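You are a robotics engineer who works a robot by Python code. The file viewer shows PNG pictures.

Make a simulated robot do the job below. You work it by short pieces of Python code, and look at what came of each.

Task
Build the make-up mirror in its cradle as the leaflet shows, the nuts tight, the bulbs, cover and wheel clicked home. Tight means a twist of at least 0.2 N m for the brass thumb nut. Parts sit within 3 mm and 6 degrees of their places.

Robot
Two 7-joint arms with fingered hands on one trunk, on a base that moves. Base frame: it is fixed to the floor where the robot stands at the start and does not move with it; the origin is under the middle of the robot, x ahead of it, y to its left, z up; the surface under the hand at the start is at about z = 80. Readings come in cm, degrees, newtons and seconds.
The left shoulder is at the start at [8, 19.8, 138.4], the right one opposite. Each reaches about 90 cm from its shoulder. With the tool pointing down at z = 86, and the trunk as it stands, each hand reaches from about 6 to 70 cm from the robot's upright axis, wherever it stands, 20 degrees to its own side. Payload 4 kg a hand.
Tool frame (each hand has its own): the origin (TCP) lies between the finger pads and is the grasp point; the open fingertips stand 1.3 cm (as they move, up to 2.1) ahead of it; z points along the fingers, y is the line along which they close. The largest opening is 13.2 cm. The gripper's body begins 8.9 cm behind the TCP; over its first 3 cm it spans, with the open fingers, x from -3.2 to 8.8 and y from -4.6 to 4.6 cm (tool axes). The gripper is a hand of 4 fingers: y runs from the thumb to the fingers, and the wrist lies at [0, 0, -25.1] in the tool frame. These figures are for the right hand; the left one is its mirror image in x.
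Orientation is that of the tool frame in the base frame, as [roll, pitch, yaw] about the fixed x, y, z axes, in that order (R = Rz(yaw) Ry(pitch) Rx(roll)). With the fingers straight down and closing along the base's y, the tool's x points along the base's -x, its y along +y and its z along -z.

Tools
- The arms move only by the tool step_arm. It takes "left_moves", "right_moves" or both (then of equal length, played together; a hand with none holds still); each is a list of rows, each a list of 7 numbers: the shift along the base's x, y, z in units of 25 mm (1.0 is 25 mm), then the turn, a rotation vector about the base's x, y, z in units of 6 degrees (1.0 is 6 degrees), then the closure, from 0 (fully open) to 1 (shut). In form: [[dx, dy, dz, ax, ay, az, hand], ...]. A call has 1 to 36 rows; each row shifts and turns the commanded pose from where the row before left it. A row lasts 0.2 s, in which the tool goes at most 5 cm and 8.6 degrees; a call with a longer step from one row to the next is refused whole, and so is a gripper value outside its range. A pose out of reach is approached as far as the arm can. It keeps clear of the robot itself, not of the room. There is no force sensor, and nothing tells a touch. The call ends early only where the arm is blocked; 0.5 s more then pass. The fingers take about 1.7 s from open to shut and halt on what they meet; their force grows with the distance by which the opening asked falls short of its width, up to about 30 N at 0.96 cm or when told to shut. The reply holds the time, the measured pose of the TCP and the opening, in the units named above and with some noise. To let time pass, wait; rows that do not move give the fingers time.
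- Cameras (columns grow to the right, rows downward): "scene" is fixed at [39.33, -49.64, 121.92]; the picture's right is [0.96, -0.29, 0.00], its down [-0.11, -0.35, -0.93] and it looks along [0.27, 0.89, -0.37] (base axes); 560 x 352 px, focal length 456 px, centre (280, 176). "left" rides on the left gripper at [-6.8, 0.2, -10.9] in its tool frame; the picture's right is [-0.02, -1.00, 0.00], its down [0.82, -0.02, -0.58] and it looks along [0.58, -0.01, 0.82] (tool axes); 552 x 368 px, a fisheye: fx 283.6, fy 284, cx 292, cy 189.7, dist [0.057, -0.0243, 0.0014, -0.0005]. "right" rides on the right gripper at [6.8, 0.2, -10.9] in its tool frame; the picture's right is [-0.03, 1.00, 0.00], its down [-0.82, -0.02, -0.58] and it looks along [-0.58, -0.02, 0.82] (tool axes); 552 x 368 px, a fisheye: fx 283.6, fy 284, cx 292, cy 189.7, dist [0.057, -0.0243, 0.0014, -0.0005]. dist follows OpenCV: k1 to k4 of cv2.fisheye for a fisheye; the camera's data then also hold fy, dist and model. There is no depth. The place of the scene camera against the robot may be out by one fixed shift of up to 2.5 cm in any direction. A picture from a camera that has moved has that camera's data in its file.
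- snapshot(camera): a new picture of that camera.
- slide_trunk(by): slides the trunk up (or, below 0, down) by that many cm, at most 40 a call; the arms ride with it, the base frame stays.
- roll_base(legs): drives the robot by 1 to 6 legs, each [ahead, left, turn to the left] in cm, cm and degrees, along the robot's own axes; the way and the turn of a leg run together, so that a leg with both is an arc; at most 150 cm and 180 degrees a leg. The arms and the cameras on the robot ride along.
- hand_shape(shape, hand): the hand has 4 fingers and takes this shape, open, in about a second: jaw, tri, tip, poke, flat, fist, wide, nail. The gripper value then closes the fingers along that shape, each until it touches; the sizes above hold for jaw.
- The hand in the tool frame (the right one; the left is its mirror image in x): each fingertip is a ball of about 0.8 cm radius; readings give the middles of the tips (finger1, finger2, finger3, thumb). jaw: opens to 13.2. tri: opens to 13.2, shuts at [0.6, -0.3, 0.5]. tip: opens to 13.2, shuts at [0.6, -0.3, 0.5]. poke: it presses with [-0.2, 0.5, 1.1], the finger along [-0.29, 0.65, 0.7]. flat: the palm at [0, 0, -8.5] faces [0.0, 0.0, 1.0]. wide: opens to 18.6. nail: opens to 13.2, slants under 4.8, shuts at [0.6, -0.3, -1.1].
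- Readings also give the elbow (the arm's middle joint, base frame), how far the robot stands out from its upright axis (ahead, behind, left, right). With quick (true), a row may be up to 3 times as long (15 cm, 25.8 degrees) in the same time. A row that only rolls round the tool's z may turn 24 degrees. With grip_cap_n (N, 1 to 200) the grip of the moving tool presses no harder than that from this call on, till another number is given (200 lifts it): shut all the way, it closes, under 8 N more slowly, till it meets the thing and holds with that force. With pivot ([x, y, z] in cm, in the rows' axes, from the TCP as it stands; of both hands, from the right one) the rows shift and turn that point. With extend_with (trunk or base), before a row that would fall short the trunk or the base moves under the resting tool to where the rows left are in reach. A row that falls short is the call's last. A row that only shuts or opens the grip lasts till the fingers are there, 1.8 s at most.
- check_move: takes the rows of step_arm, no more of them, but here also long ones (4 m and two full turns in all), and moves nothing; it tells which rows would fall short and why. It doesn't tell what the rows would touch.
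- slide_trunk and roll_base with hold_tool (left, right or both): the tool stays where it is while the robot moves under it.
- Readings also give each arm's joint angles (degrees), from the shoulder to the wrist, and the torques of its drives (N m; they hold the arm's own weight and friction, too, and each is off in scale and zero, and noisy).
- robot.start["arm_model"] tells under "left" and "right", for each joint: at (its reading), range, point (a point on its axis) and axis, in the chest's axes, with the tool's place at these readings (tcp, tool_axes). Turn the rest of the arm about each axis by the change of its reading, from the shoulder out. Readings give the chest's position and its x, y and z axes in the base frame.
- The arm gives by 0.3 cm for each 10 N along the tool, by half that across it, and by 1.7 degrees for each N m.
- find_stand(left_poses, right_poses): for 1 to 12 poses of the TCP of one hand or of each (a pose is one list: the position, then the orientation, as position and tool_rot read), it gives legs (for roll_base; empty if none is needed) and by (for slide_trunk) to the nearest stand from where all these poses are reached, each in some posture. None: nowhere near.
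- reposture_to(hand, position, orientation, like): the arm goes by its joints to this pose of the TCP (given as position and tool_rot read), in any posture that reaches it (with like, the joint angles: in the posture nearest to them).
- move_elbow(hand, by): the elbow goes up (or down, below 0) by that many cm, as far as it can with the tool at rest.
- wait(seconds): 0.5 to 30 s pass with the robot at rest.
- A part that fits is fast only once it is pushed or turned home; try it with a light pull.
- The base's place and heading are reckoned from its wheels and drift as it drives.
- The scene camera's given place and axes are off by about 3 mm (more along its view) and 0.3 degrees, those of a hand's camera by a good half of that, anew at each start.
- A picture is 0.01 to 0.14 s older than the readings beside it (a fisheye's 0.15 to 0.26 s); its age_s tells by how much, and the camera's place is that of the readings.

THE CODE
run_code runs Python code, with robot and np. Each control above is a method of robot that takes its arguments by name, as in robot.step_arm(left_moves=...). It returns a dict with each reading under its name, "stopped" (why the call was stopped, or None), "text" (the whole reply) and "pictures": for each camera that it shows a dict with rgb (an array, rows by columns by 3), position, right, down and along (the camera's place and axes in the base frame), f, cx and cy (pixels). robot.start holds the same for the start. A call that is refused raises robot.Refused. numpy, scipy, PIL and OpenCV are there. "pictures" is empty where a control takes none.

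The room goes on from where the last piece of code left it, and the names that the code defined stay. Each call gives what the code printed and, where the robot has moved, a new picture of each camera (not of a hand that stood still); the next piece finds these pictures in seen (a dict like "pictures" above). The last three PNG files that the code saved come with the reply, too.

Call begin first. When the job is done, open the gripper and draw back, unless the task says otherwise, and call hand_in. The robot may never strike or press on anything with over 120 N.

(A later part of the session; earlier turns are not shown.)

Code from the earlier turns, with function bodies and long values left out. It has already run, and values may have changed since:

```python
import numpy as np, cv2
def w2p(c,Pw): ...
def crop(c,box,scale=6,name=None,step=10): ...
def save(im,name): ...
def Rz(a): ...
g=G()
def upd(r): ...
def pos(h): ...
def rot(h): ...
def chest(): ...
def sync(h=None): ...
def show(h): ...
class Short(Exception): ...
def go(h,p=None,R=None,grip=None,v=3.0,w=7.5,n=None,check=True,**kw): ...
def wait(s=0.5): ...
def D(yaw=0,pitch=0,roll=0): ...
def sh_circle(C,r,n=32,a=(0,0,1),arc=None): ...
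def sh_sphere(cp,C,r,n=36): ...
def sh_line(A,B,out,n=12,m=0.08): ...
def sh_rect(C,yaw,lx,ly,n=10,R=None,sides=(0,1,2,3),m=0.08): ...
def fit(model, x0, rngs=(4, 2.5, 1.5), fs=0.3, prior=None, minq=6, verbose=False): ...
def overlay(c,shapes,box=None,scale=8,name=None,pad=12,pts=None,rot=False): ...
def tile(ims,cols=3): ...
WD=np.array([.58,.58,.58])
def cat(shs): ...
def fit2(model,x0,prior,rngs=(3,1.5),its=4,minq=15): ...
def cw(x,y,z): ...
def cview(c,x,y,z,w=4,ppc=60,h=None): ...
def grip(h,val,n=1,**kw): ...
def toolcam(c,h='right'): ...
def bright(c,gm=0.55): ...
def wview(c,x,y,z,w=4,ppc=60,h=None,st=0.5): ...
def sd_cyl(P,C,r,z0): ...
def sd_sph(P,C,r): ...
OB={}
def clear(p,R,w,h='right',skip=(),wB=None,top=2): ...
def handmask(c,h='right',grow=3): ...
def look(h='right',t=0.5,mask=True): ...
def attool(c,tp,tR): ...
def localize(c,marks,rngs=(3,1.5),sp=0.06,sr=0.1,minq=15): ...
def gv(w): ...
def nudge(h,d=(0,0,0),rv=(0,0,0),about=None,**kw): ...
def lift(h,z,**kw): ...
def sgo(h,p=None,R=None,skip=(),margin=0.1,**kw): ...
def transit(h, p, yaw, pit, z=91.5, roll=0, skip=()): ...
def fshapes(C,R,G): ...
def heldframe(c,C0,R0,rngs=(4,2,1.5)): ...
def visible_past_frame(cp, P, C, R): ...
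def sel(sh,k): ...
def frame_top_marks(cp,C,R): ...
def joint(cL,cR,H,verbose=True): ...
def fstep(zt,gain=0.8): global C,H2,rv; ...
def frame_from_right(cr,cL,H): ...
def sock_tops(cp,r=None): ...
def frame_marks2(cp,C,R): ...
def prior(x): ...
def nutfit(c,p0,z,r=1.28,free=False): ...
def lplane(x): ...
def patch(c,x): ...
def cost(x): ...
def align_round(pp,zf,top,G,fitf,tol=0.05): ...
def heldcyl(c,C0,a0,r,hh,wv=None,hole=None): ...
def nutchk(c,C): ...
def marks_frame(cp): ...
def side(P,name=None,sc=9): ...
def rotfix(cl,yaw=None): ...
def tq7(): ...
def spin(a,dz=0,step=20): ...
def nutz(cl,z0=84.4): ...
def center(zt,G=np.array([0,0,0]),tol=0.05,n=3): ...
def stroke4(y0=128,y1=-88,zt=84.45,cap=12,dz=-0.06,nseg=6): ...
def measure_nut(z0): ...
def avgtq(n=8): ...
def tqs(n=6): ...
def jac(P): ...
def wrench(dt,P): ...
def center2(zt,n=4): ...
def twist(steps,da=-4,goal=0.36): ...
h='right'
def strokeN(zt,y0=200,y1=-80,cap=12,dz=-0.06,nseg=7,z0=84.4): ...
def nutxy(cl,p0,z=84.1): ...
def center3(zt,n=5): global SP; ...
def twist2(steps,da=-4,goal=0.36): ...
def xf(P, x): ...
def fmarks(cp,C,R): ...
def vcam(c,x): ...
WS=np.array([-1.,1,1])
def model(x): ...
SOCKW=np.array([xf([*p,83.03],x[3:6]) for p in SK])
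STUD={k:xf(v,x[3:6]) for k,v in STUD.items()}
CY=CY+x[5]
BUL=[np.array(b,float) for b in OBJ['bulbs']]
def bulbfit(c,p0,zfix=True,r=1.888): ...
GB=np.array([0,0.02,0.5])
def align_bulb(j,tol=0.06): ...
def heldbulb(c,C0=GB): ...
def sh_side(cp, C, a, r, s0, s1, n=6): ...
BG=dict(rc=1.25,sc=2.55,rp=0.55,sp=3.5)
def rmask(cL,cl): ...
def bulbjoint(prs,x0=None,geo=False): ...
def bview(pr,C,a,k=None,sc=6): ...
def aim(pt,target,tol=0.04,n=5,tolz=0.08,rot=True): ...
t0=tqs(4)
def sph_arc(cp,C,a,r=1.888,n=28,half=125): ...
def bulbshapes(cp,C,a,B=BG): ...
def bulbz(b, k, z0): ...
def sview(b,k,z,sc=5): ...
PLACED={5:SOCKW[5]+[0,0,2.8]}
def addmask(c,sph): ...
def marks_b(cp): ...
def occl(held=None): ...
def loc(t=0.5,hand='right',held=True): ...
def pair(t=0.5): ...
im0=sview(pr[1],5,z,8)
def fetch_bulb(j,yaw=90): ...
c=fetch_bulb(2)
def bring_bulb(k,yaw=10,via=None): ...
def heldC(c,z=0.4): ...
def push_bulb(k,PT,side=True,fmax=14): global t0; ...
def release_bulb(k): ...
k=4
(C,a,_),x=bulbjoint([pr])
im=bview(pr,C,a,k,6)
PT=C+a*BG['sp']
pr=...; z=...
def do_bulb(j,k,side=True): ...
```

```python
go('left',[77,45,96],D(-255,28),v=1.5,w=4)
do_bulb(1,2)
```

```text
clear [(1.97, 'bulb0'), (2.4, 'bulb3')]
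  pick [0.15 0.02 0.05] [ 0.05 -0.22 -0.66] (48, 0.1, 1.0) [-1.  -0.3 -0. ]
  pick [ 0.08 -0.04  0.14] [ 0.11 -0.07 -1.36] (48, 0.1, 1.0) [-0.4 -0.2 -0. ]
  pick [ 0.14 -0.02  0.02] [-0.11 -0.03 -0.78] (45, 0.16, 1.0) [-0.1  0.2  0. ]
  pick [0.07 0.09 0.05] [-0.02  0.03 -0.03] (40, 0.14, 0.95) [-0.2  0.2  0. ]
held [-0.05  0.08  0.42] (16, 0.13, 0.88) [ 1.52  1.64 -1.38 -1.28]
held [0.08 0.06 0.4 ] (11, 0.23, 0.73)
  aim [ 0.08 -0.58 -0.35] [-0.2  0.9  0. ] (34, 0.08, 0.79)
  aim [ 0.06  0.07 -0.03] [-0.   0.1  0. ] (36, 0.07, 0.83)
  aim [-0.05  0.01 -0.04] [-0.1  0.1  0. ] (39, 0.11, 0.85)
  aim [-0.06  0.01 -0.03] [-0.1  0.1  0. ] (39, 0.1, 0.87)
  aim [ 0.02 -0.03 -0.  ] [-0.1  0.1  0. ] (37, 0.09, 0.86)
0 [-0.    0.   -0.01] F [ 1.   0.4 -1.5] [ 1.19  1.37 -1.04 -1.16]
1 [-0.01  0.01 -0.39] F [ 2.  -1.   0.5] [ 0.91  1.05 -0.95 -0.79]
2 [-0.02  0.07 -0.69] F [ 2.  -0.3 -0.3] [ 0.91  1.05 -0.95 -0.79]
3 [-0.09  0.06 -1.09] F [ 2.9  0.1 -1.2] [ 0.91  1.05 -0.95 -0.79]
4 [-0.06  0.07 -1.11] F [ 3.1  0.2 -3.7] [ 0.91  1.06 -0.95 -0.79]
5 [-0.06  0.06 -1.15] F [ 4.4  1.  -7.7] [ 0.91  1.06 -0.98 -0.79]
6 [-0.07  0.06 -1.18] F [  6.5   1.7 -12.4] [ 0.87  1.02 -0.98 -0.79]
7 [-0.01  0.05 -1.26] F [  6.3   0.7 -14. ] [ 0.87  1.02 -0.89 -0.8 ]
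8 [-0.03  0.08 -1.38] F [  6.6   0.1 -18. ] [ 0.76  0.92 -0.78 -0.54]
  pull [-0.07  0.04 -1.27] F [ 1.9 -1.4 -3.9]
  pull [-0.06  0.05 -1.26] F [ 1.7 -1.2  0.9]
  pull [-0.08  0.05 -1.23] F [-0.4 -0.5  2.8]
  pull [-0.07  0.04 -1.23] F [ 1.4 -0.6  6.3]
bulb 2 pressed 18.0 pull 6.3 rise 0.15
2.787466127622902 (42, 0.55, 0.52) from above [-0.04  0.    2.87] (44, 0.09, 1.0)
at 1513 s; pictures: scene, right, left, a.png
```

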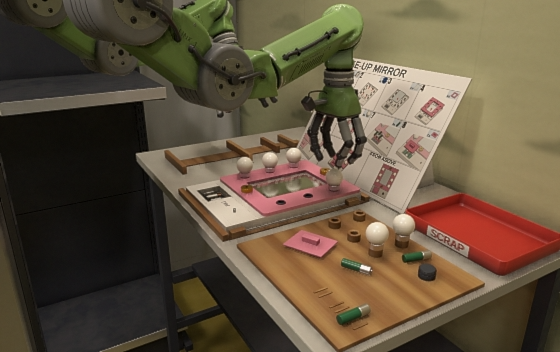

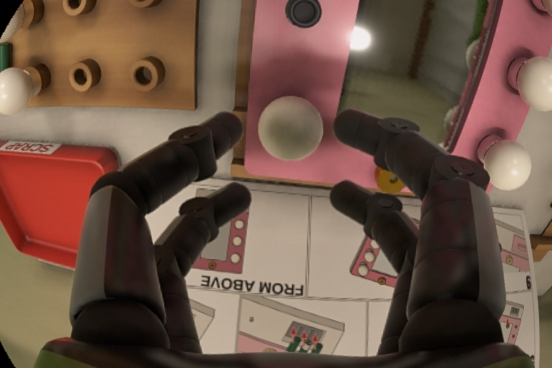

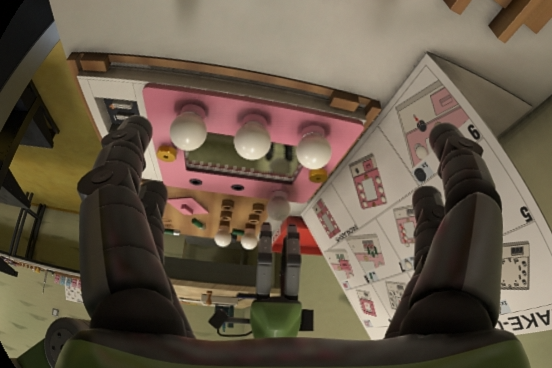

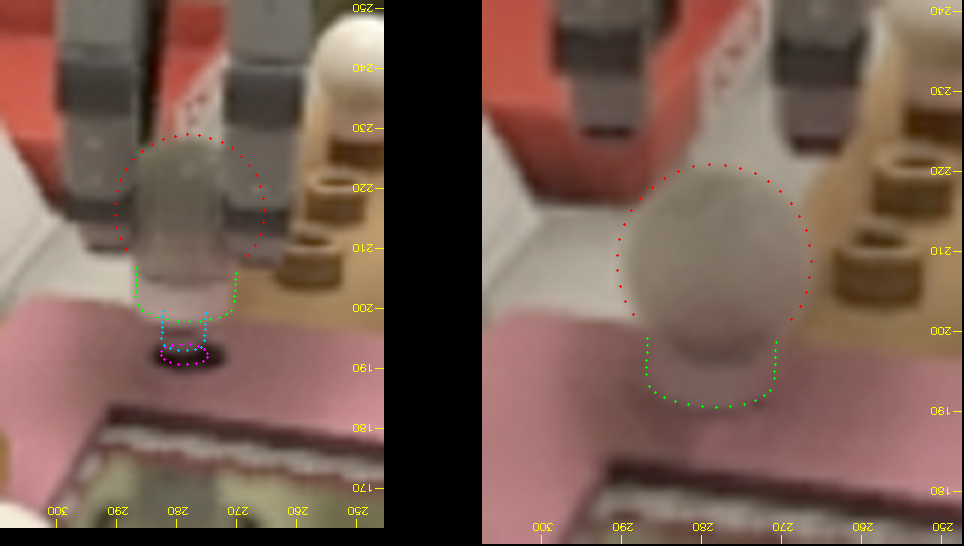

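```python
do_bulb(3,1)
```

```text
clear [(0.47, 'bulb0'), (2.28, 'bst0')]
  pick [0.1 0.  0.1] [-0.02 -0.32 -0.53] (45, 0.08, 1.0) [-0.9  0.1  0. ]
  pick [0.09 0.03 0.06] [ 0.04 -0.05 -1.4 ] (48, 0.1, 1.0) [-0.6 -0.2 -0. ]
  pick [ 0.12  0.02 -0.03] [-0.01 -0.01 -0.93] (44, 0.15, 0.98) [-0.2  0.1  0. ]
  pick [0.09 0.03 0.07] [-0.02  0.04  0.05] (39, 0.15, 1.0) [-0.3  0.1  0. ]
held [-0.1  -0.1   0.42] (17, 0.27, 0.71) [ 1.33  1.16 -1.47 -1.18]
held [-0.04 -0.16  0.4 ] (12, 0.25, 0.75)
  aim [-0.01 -0.38 -0.48] [0.  0.9 0. ] (49, 0.12, 0.88)
  aim [ 0.01 -0.06 -0.  ] [-0.3  0.4  0. ] (49, 0.11, 0.9)
  aim [-0.02  0.03 -0.04] [0.2 0.2 0. ] (50, 0.12, 0.86)
0 [ 0.06 -0.06 -0.03] F [ 0.1  0.2 -0. ] [ 1.17  1.16 -1.47 -1.11]
1 [ 0.08 -0.07 -0.39] F [0.  0.1 0. ] [ 0.77  0.73 -0.98 -0.74]
2 [-0.02 -0.02 -0.74] F [-0.6 -0.  -0.4] [ 0.71  0.73 -0.89 -0.74]
3 [-0.02 -0.01 -1.08] F [-1.5  0.1 -0.8] [ 0.71  0.73 -0.89 -0.74]
4 [ 0.04  0.   -1.29] F [-2.8  0.2  0.4] [ 0.71  0.61 -0.89 -0.74]
5 [ 0.05  0.02 -1.29] F [-2.4  1.3 -3.9] [ 0.71  0.61 -0.89 -0.74]
6 [ 0.06  0.04 -1.33] F [-1.   2.2 -8. ] [ 0.64  0.61 -0.89 -0.74]
7 [ 0.07  0.05 -1.4 ] F [  2.9   2.4 -13.7] [ 0.59  0.61 -0.89 -0.74]
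8 [ 0.07  0.05 -1.43] F [  1.2   1.7 -16.9] [ 0.59  0.61 -0.89 -0.74]
  pull [ 0.05  0.01 -1.36] F [-4.3 -0.4  0.4]
  pull [ 0.04  0.01 -1.35] F [-2.6  0.1  1.4]
  pull [ 0.04  0.   -1.34] F [-2.8  0.2  4.7]
bulb 1 pressed 16.9 pull 4.7 rise 0.1
2.776167738819928 (37, 0.43, 0.65) from above [ 0.05 -0.01  2.47] (46, 0.2, 0.74)
at 1559 s; pictures: scene, right, a.png
```

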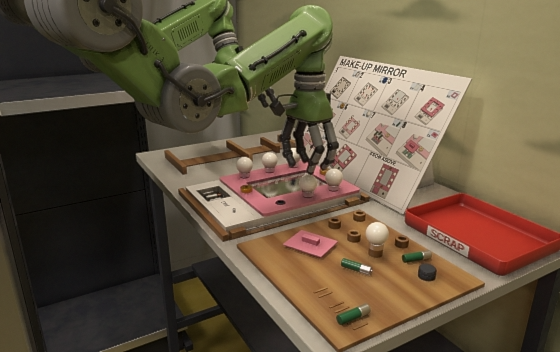

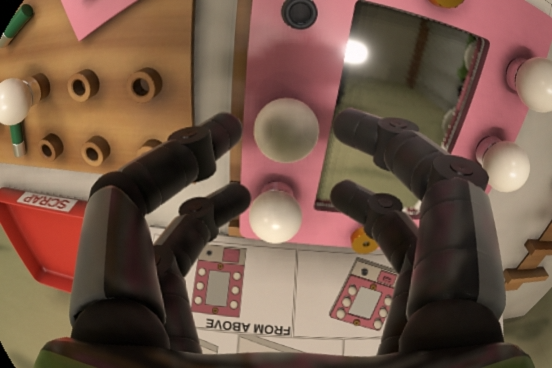

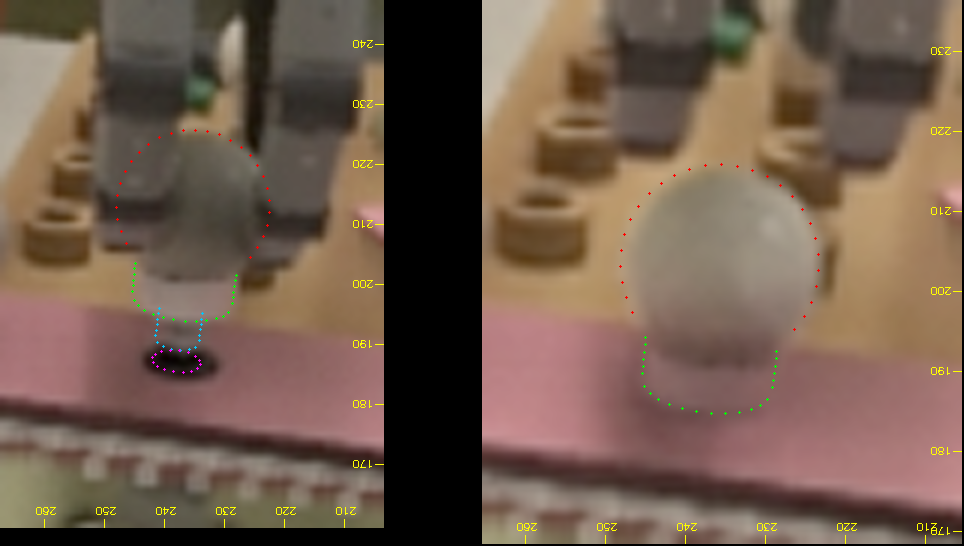

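```python
do_bulb(0,0); show(h)
```

```text
clear [(2.27, 'bat2'), (2.68, 'bst3')]
  pick [0.14 0.04 0.07] [ 0.08 -0.49 -0.72] (48, 0.08, 1.0) [-1.1 -0.1 -0. ]
  pick [0.06 0.1  0.03] [-0.06  0.06 -1.37] (47, 0.1, 1.0) [-0.5 -0.1 -0. ]
  pick [0.12 0.03 0.01] [-0.02 -0.   -0.78] (47, 0.17, 0.87) [-0.5 -0.1 -0. ]
  pick [0.13 0.08 0.02] [ 0.07  0.09 -0.04] (40, 0.16, 0.95) [0.2 0.1 0. ]
  pick [ 0.01 -0.    0.  ] [-0.03 -0.05 -0.04] (38, 0.15, 0.97) [0.2 0.  0. ]
held [0.03 0.02 0.42] (17, 0.19, 0.88) [ 1.49  1.51 -1.45 -1.38]
held [ 0.02 -0.03  0.4 ] (12, 0.15, 0.83)
  aim [ 0.19 -0.55 -0.54] [-0.1  0.7  0. ] (58, 0.28, 0.83)
  aim [-0.13 -0.03  0.07] [-0.1  0.8  0. ] (57, 0.22, 0.82)
  aim [ 0.03  0.03 -0.08] [0.1 0.  0. ] (57, 0.23, 0.84)
  aim [-0.06 -0.01 -0.03] [0.1 0.  0. ] (58, 0.2, 0.88)
  aim [ 0.07  0.06 -0.04] [ 0.1 -0.1  0. ] (56, 0.26, 0.88)
  aim [ 0.08 -0.04  0.02] [ 0.1 -0.   0. ] (55, 0.29, 0.93)
0 [ 0.06  0.1  -0.07] F [ 1.7  0.1 -0.9] [ 0.98  0.84 -0.9  -0.91]
1 [ 0.04  0.05 -0.38] F [ 1.6 -0.5 -1.3] [ 0.98  0.84 -0.9  -0.94]
2 [ 0.03  0.03 -0.74] F [ 2.4 -0.1 -0.5] [ 0.98  0.84 -0.9  -0.81]
3 [-0.05  0.   -1.1 ] F [ 3.3 -0.6 -2.3] [ 0.84  0.84 -0.92 -0.93]
4 [-0.04  0.01 -1.14] F [ 3.1 -0.6 -5.6] [ 0.84  0.84 -0.92 -0.93]
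5 [-0.06  0.02 -1.14] F [  4.5   0.2 -11.1] [ 0.84  0.84 -0.92 -0.88]
6 [-0.05  0.03 -1.18] F [  5.7   1.3 -15.5] [ 0.84  0.76 -0.94 -0.91]
  pull [-0.01  0.03 -1.17] F [ 2.9  0.9 -0.7]
  pull [-0.01  0.02 -1.17] F [ 1.6 -1.2  5.3]
bulb 0 pressed 15.5 pull 5.3 rise 0.01
2.8317773745755193 (37, 0.51, 0.57) from above [ 0.01 -0.01  2.59] (47, 0.21, 0.87)
right t 1610.5 pos [69.72 15.52 90.41] rv [ 0.32 -0.17  9.6 ] w 3.98 q [-20.9, -14.5, 37.2, 90.7, 119.5, 148.7, 40.2] chest z 137.16
at 1611 s; pictures: scene, right, a.png
```

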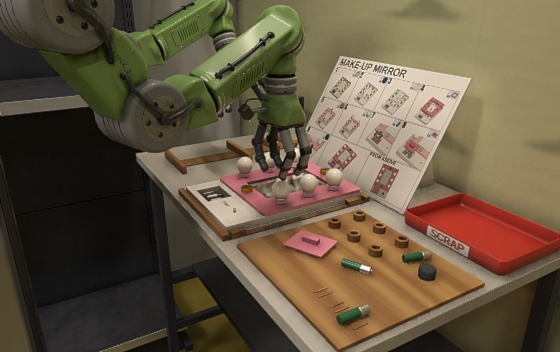

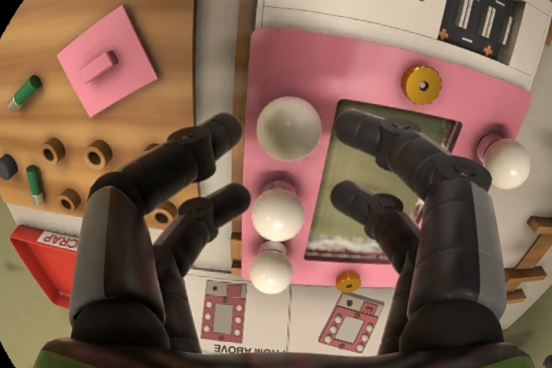

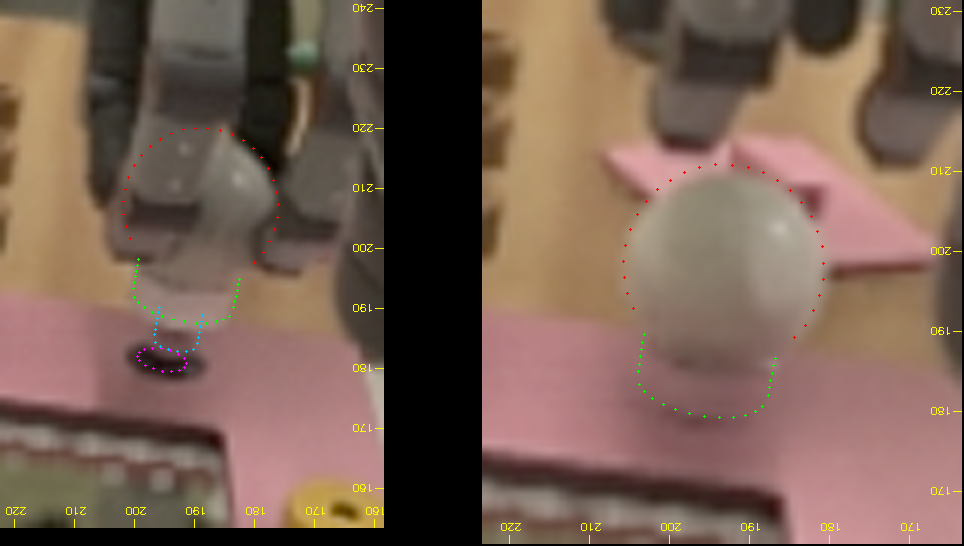

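```python
lift(h,93,v=1.5); sgo(h,[73,20,93],D(30),v=2)
upd(robot.roll_base(legs=[[-7,0,0]])); sync(); print(chest()[0]); show(h); show('left')
V7=[]
for p,yaw,pit in [([63,27,91.5],0,0),([61,27,89],90,0),([59,27,89],180,0),([59,20,89],180,0),([61,26,90],90,0),([61,26,90],0,0),([61,26,90],-75,0)]:
    sgo(h,p,D(yaw,pit),v=2); V7.append(loc()); print(V7[-1]['dx'].round(2),g.q,g.st['right_joint angles'])
save(tile([bright(c,0.7)['rgb'] for c in V7],3),'a.png')
```

```text
[ 21.35  22.96 137.27]
right t 1614.5 pos [65.32 20.53 92.69] rv [ 0.04 -1.35 29.7 ] w 3.98 q [-26.4, -7.1, 41.0, 80.3, 119.0, 148.9, 25.2] chest z 137.27
left t 1614.5 pos [69.1  44.59 96.44] rv [-26.31  19.47 102.69] w 13.19 q [20.9, -16.2, 56.2, 71.9, 88.2, -144.9, -116.1] chest z 137.27
[-0.16  0.06  0.02  0.   -0.04 -0.04] (50, 0.09, 0.98) [-35.6, 1.1, 29.7, 82.5, 118.5, 149.8, 63.5]
[-0.17  0.06 -0.03  0.02 -0.01  0.03] (46, 0.06, 1.0) [-37.7, -7.4, 39.8, 75.3, 126.9, 138.3, -15.8]
[-0.12  0.07 -0.05  0.05  0.05 -0.1 ] (18, 0.09, 1.0) [-39.6, -17.3, 54.0, 68.2, 131.0, 132.6, -99.6]
[-0.16  0.06  0.08  0.05  0.02 -0.09] (18, 0.13, 1.0) [-30.5, -27.1, 58.0, 74.2, 130.7, 133.0, -109.0]
[-0.13  0.03 -0.02  0.02 -0.03 -0.07] (47, 0.06, 1.0) [-36.4, -8.9, 41.3, 77.1, 124.9, 141.5, -19.3]
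[-0.06  0.09  0.04  0.02 -0.03  0.  ] (46, 0.13, 0.98) [-36.3, -1.6, 26.0, 88.5, 120.1, 147.9, 65.7]
[-0.1   0.07 -0.04  0.01  0.08 -0.06] (39, 0.05, 0.95) [-36.4, 4.2, 14.3, 96.3, 115.9, 153.0, 136.4]
at 1635 s; pictures: scene, right, left, a.png
```

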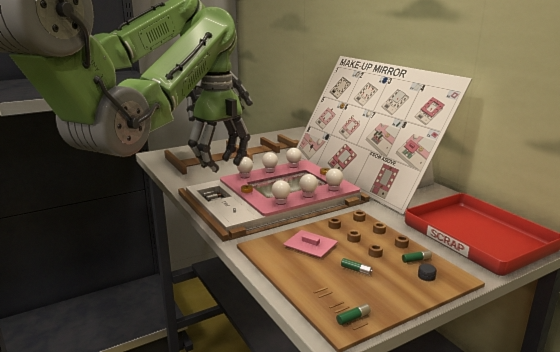

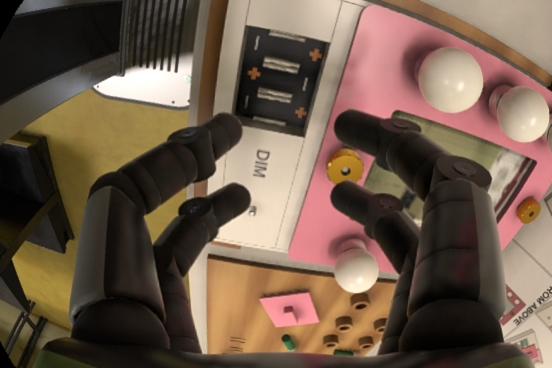

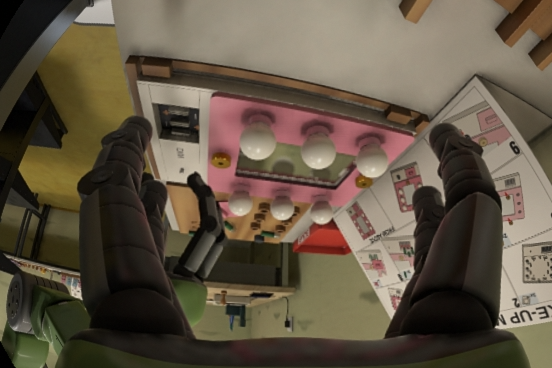

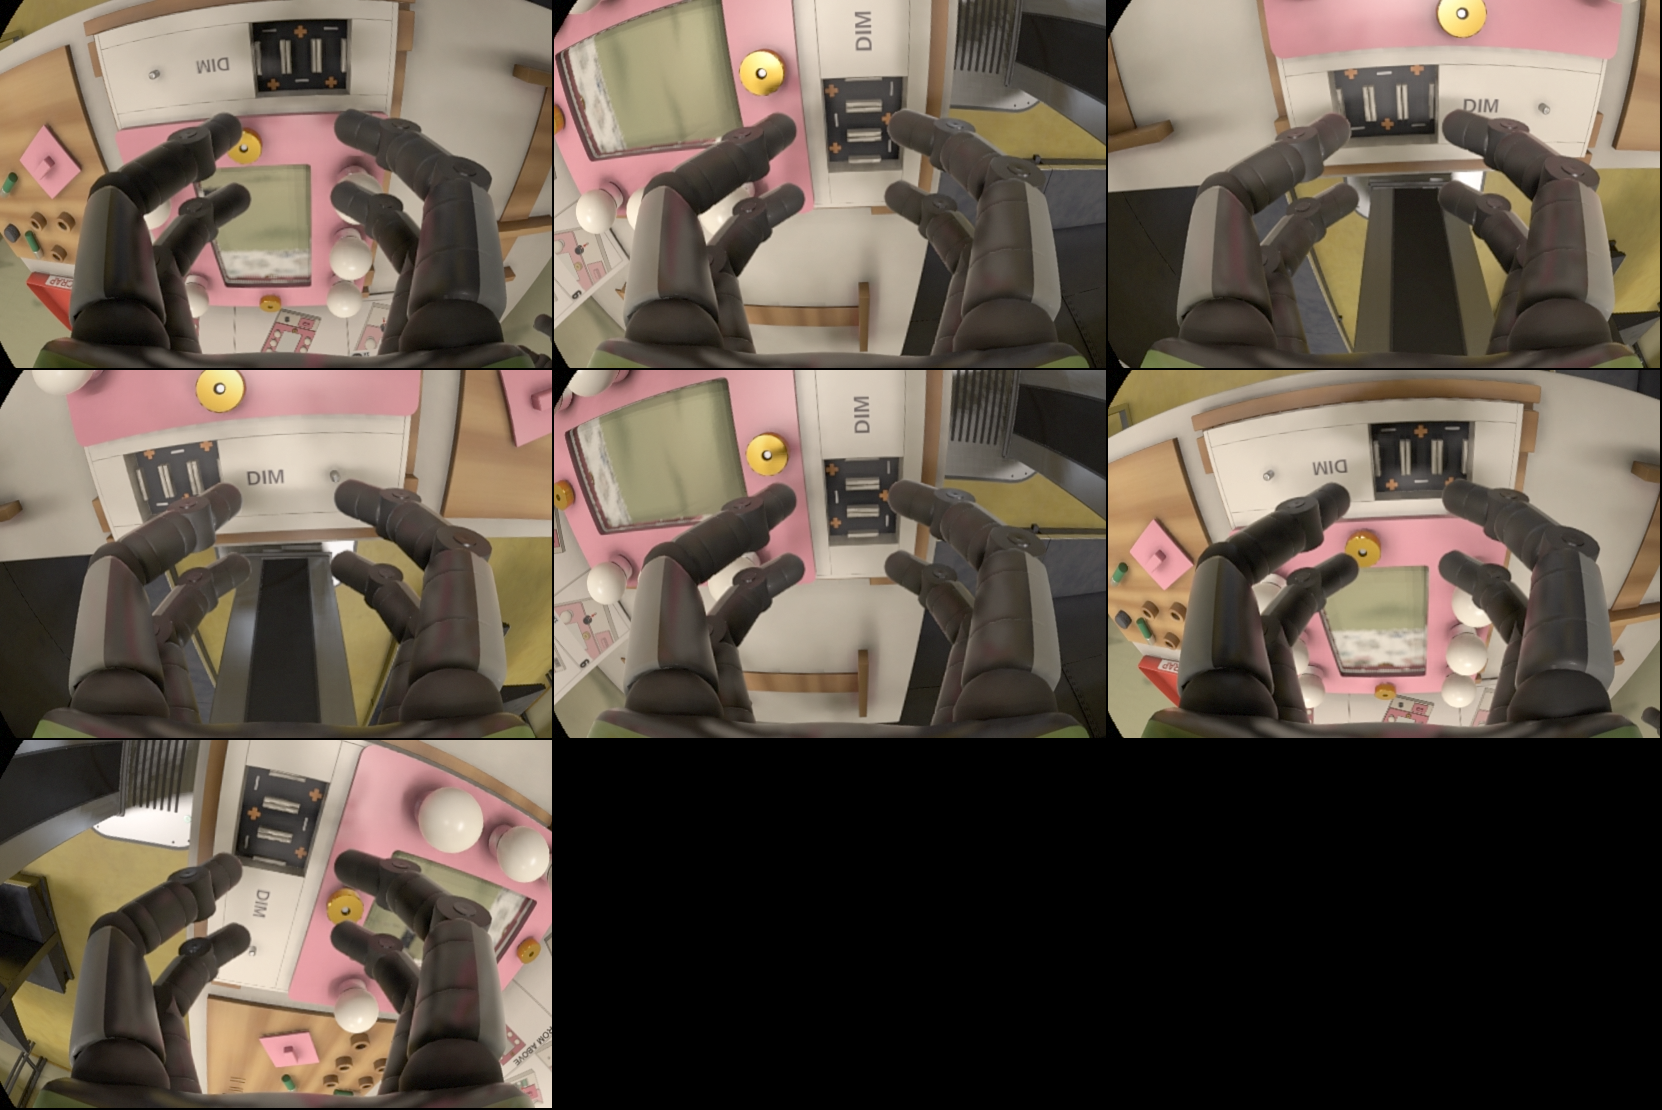

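```python
g.off=np.array([-0.13,0.06,0])
look0=look
def look(h='right',t=0.5,mask=True):
    c=look0(h,t,mask); c['rp']=c['rp']+g.off; return attool(c,c['rp'],c['rR'])
ims=[cview(bright(V7[i],0.55),-16,4.3,82.19,9,62,8) for i in (0,1,2,4,5,6)]
save(tile(ims,3),'a.png')
ims=[cview(bright(V7[i],0.55),-16,4.3,80.7,9,62,8) for i in (0,1,2,4,5,6)]
save(tile(ims,3),'b.png')
```

```text
at 1635 s; pictures: a.png, b.png
```

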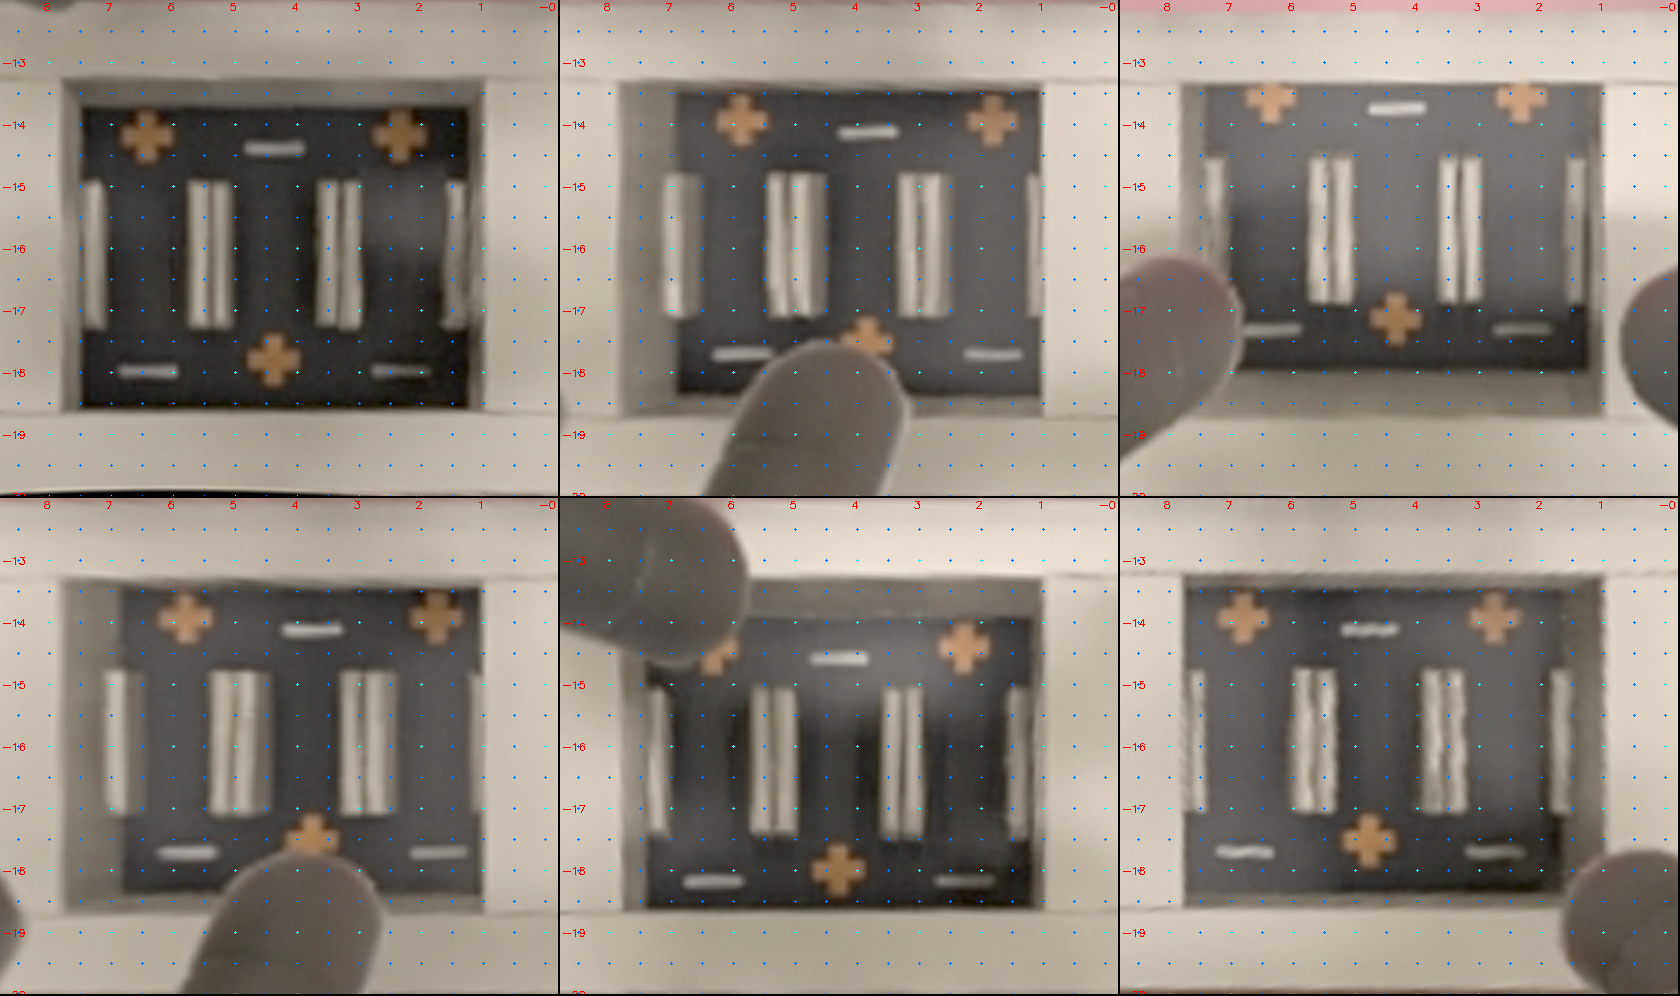

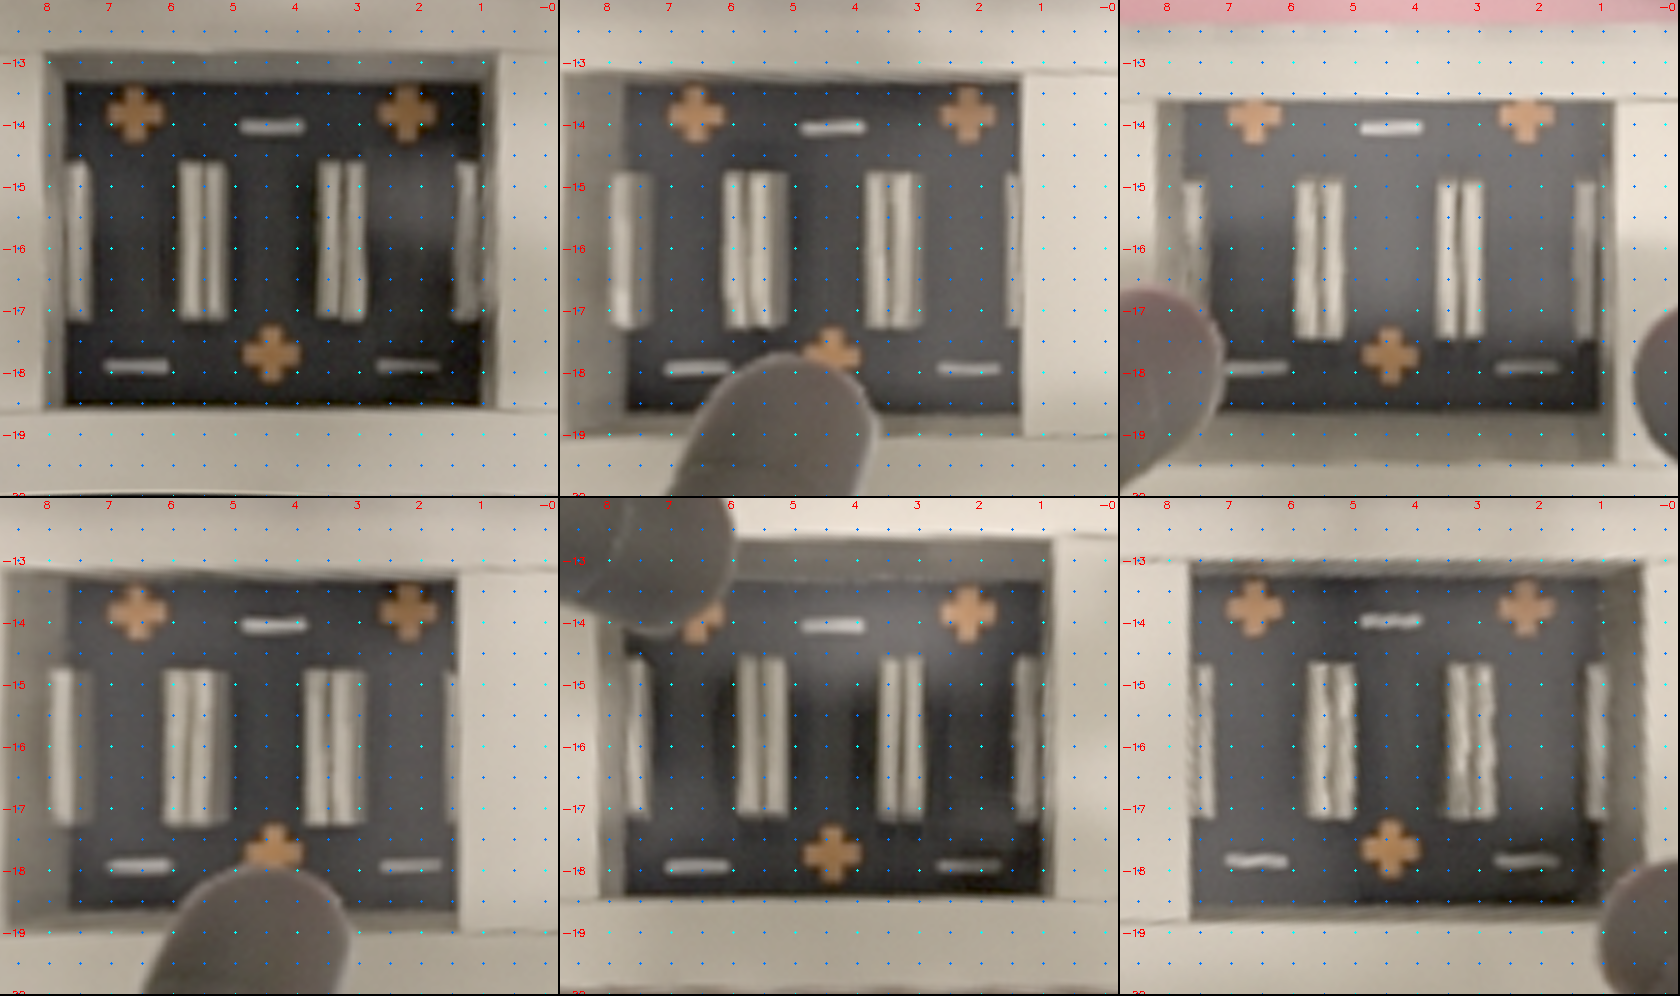

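```python
def sh_plus(C,s=0.45,t=0.14):
    R=Rz(CY); o=[]
    for e,f in ((R[:,0],R[:,1]),(R[:,1],R[:,0])):
        for sg in (1,-1): o.append(sh_line(C+sg*s*e-t*f,C+sg*s*e+t*f,sg*e,2,0.3))
    return cat(o)
def bayshapes(x):
    cx,cy,lx,ly,zt,zf=x[:6]
    return [(sh_rect(cw(cx,cy,zt),CY,lx,ly,10),WD),(cat([sh_plus(cw(cx+sx*x[6]+x[7],cy+dy,zf)) for sx,dy in((1,2.2),(1,-2.2),(-1,0))]),np.array([-1.,-.3,0]))]
def model(x):
    o=[]
    for i,c in enumerate(V7):
        d=attool(c,c['tp']+x[8+3*i:11+3*i],c['tR']); o+=[(d,s,w) for s,w in bayshapes(x)]+[(d,sh,wv) for sh,wv in marks_frame(d['position'])]
    return o
x=fit2(model,np.r_[-15.97,4.39,5.35,6.8,82.19,80.7,1.95,0.2,np.zeros(21)],lambda x:x[8:]/0.1*0.4,rngs=(2,1.5,1.5),minq=8); print(x[:8],g.sd[:8],g.q,x[8:].reshape(-1,3).round(2)); BAY=x[:8]
ims=[overlay(bright(V7[i],0.6),[s for s,w in bayshapes(BAY)],scale=5) for i in (1,5)]
save(tile(ims,2),'a.png')
ims=[]
for i in (0,2,3,5,6):
    c=V7[i]; u=w2p(c,cw(-15.95,-6,82.7)); ims.append(overlay(bright(c,1.0),[sh_circle(cw(-15.95,-6,82.19),0.27,10),sh_circle(cw(-15.95,-6,83.2),0.27,10)],(u[0]-14,u[1]-14,u[0]+14,u[1]+14),12))
save(tile(ims,5),'b.png')
grip(h,gv(2.6)); sgo(h,[61,26,91],D(0),v=2)
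transit(h,[62.3,-18.15],0,0,z=91); sgo(h,[63,-18.15,86],v=2); show(h)
c=look(); save(wview(bright(c,0.7),62.05,-18.15,81.65,6,110,8),'c.png')
```

```text
[-16.02   4.4    5.4    6.82  82.26  80.67   1.96   0.21] [0.01 0.   0.01 0.01 0.01 0.02 0.01 0.01] (687, 0.13, 0.91) [[-0.06  0.    0.05]
 [-0.    0.    0.  ]
 [-0.   -0.01 -0.01]
 [-0.    0.08 -0.06]
 [-0.01  0.01  0.02]
 [-0.04  0.01  0.03]
 [-0.09  0.01  0.05]]
right t 1643.5 pos [ 63.74 -18.06  85.82] rv [ 0.3  0.2 -0.1] w 2.5 q [31.3, -3.7, 30.4, 77.5, 131.9, 131.9, 10.0] chest z 137.27
at 1644 s; pictures: scene, right, a.png, b.png, c.png
```

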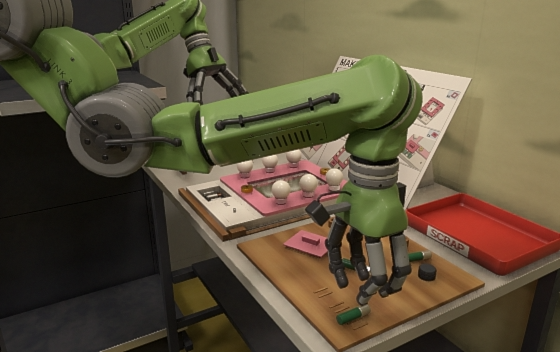

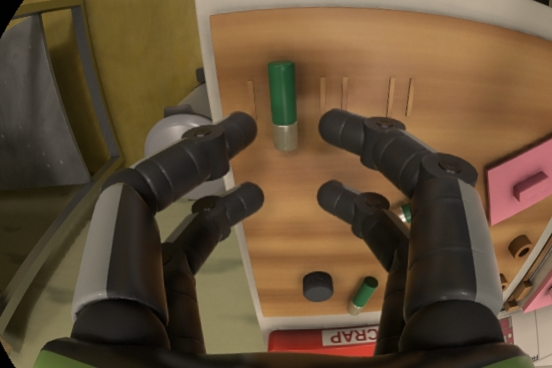

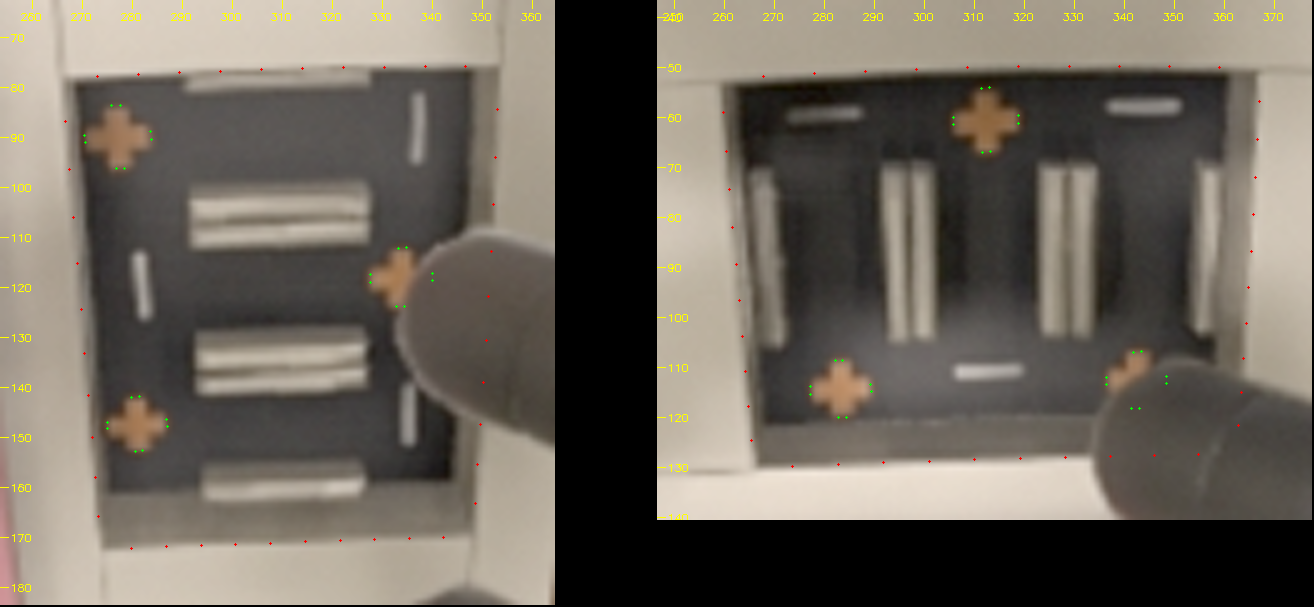

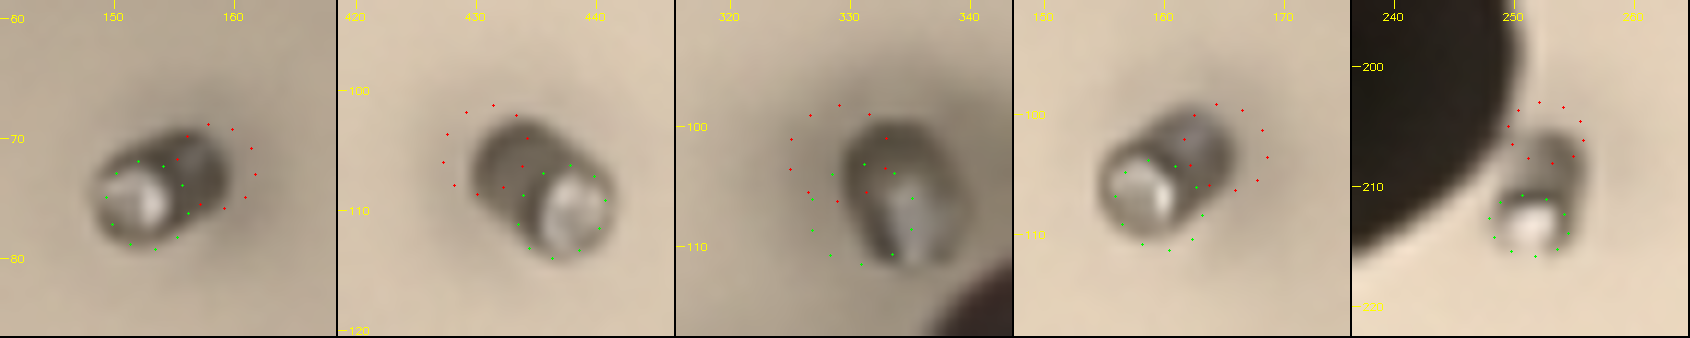

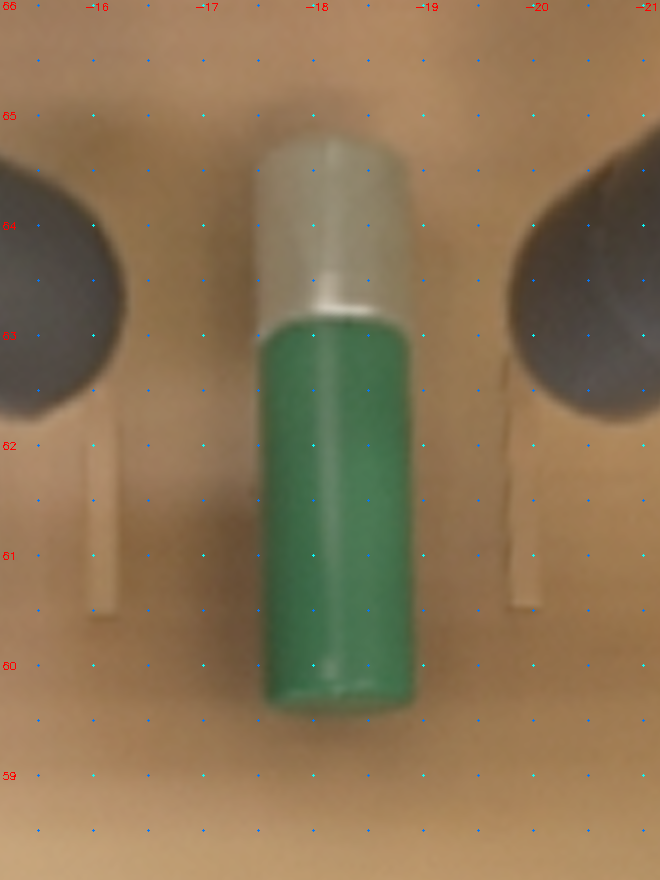

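```python
BT=dict(r=0.69,L=4.95,b=0.85)
def batshapes(cp,C,a,B=BT,ref=None):
    r,L=B['r'],B['L']; v=cp-C; e=v-a*(v@a); e/=np.linalg.norm(e); f=np.cross(a,e)
    def arc(s,sg,out,n=8,half=60):
        t=np.radians(np.linspace(-half,half,n)); d=sg*np.cos(t)[:,None]*e+np.sin(t)[:,None]*f
        return C+a*s+r*d,np.cross(a,d),np.tile(a*out,(n,1))
    Cr,ar=(C,a) if ref is None else ref
    ends=[arc(s*L/2,-1 if (cp-Cr-ar*s*L/2)@ar*s>0 else 1,s) for s in (-1,1)]
    return [(sh_side(cp,C,a,r,-L/2+0.1,B['b']-0.1,10),np.array([1.,0,.2])),(sh_side(cp,C,a,r,B['b']+0.1,L/2-0.1,5),None),(ends[0],np.array([1.,0,.2])),(ends[1],None),(arc(B['b'],1,1),np.array([1.,0,.3]))]
def dirv(yaw): return np.array([np.cos(np.radians(yaw)),np.sin(np.radians(yaw)),0])
def batfit(c,x0,z=81.62,rngs=(5,2.5,1.5)):
    ref=(np.r_[x0[:2],z],dirv(x0[2]))
    return fit(lambda x:[(c,s,w) for s,w in batshapes(c['position'],np.r_[x[:2],z],dirv(x[2]),BT,ref)],x0,rngs=rngs,minq=5)
cA=c; xb=batfit(c,[62.1,-18.2,1.5]); print(xb,g.q)
sgo(h,[62.5,-17,86],D(100),v=2); cB=look()
ref=(np.r_[xb[:2],81.62],dirv(xb[2]))
def model(x):
    B=dict(r=x[4],L=x[5],b=x[6]); o=[]
    for cc in (cA,attool(cB,cB['tp']+np.r_[x[7:9],0],cB['tR'])): o+=[(cc,s,w) for s,w in batshapes(cc['position'],np.r_[x[:2],x[3]],dirv(x[2]),B,ref)]
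    return o
x=fit2(model,np.r_[xb,81.62,.69,4.95,.85,0,0],lambda x:np.r_[(x[3]-81.62)/0.02,x[7:]/0.15]*0.3,rngs=(4,2,1.5),minq=5); print(x,g.q)
ims=[overlay(bright(cc,0.7),[s for c_,s,w in model(x)[5*i:5*i+5]],scale=7) for i,cc in enumerate((cA,attool(cB,cB['tp']+np.r_[x[7:9],0],cB['tR'])))]
save(tile(ims,2),'a.png')
```

```text
[ 62.06 -18.2    0.9 ] (50, 0.13, 0.74)
[ 62.07 -18.2    0.91  81.62   0.69   4.83   0.83  -0.01   0.02] (84, 0.14, 0.95)
at 1648 s; pictures: scene, right, a.png
```

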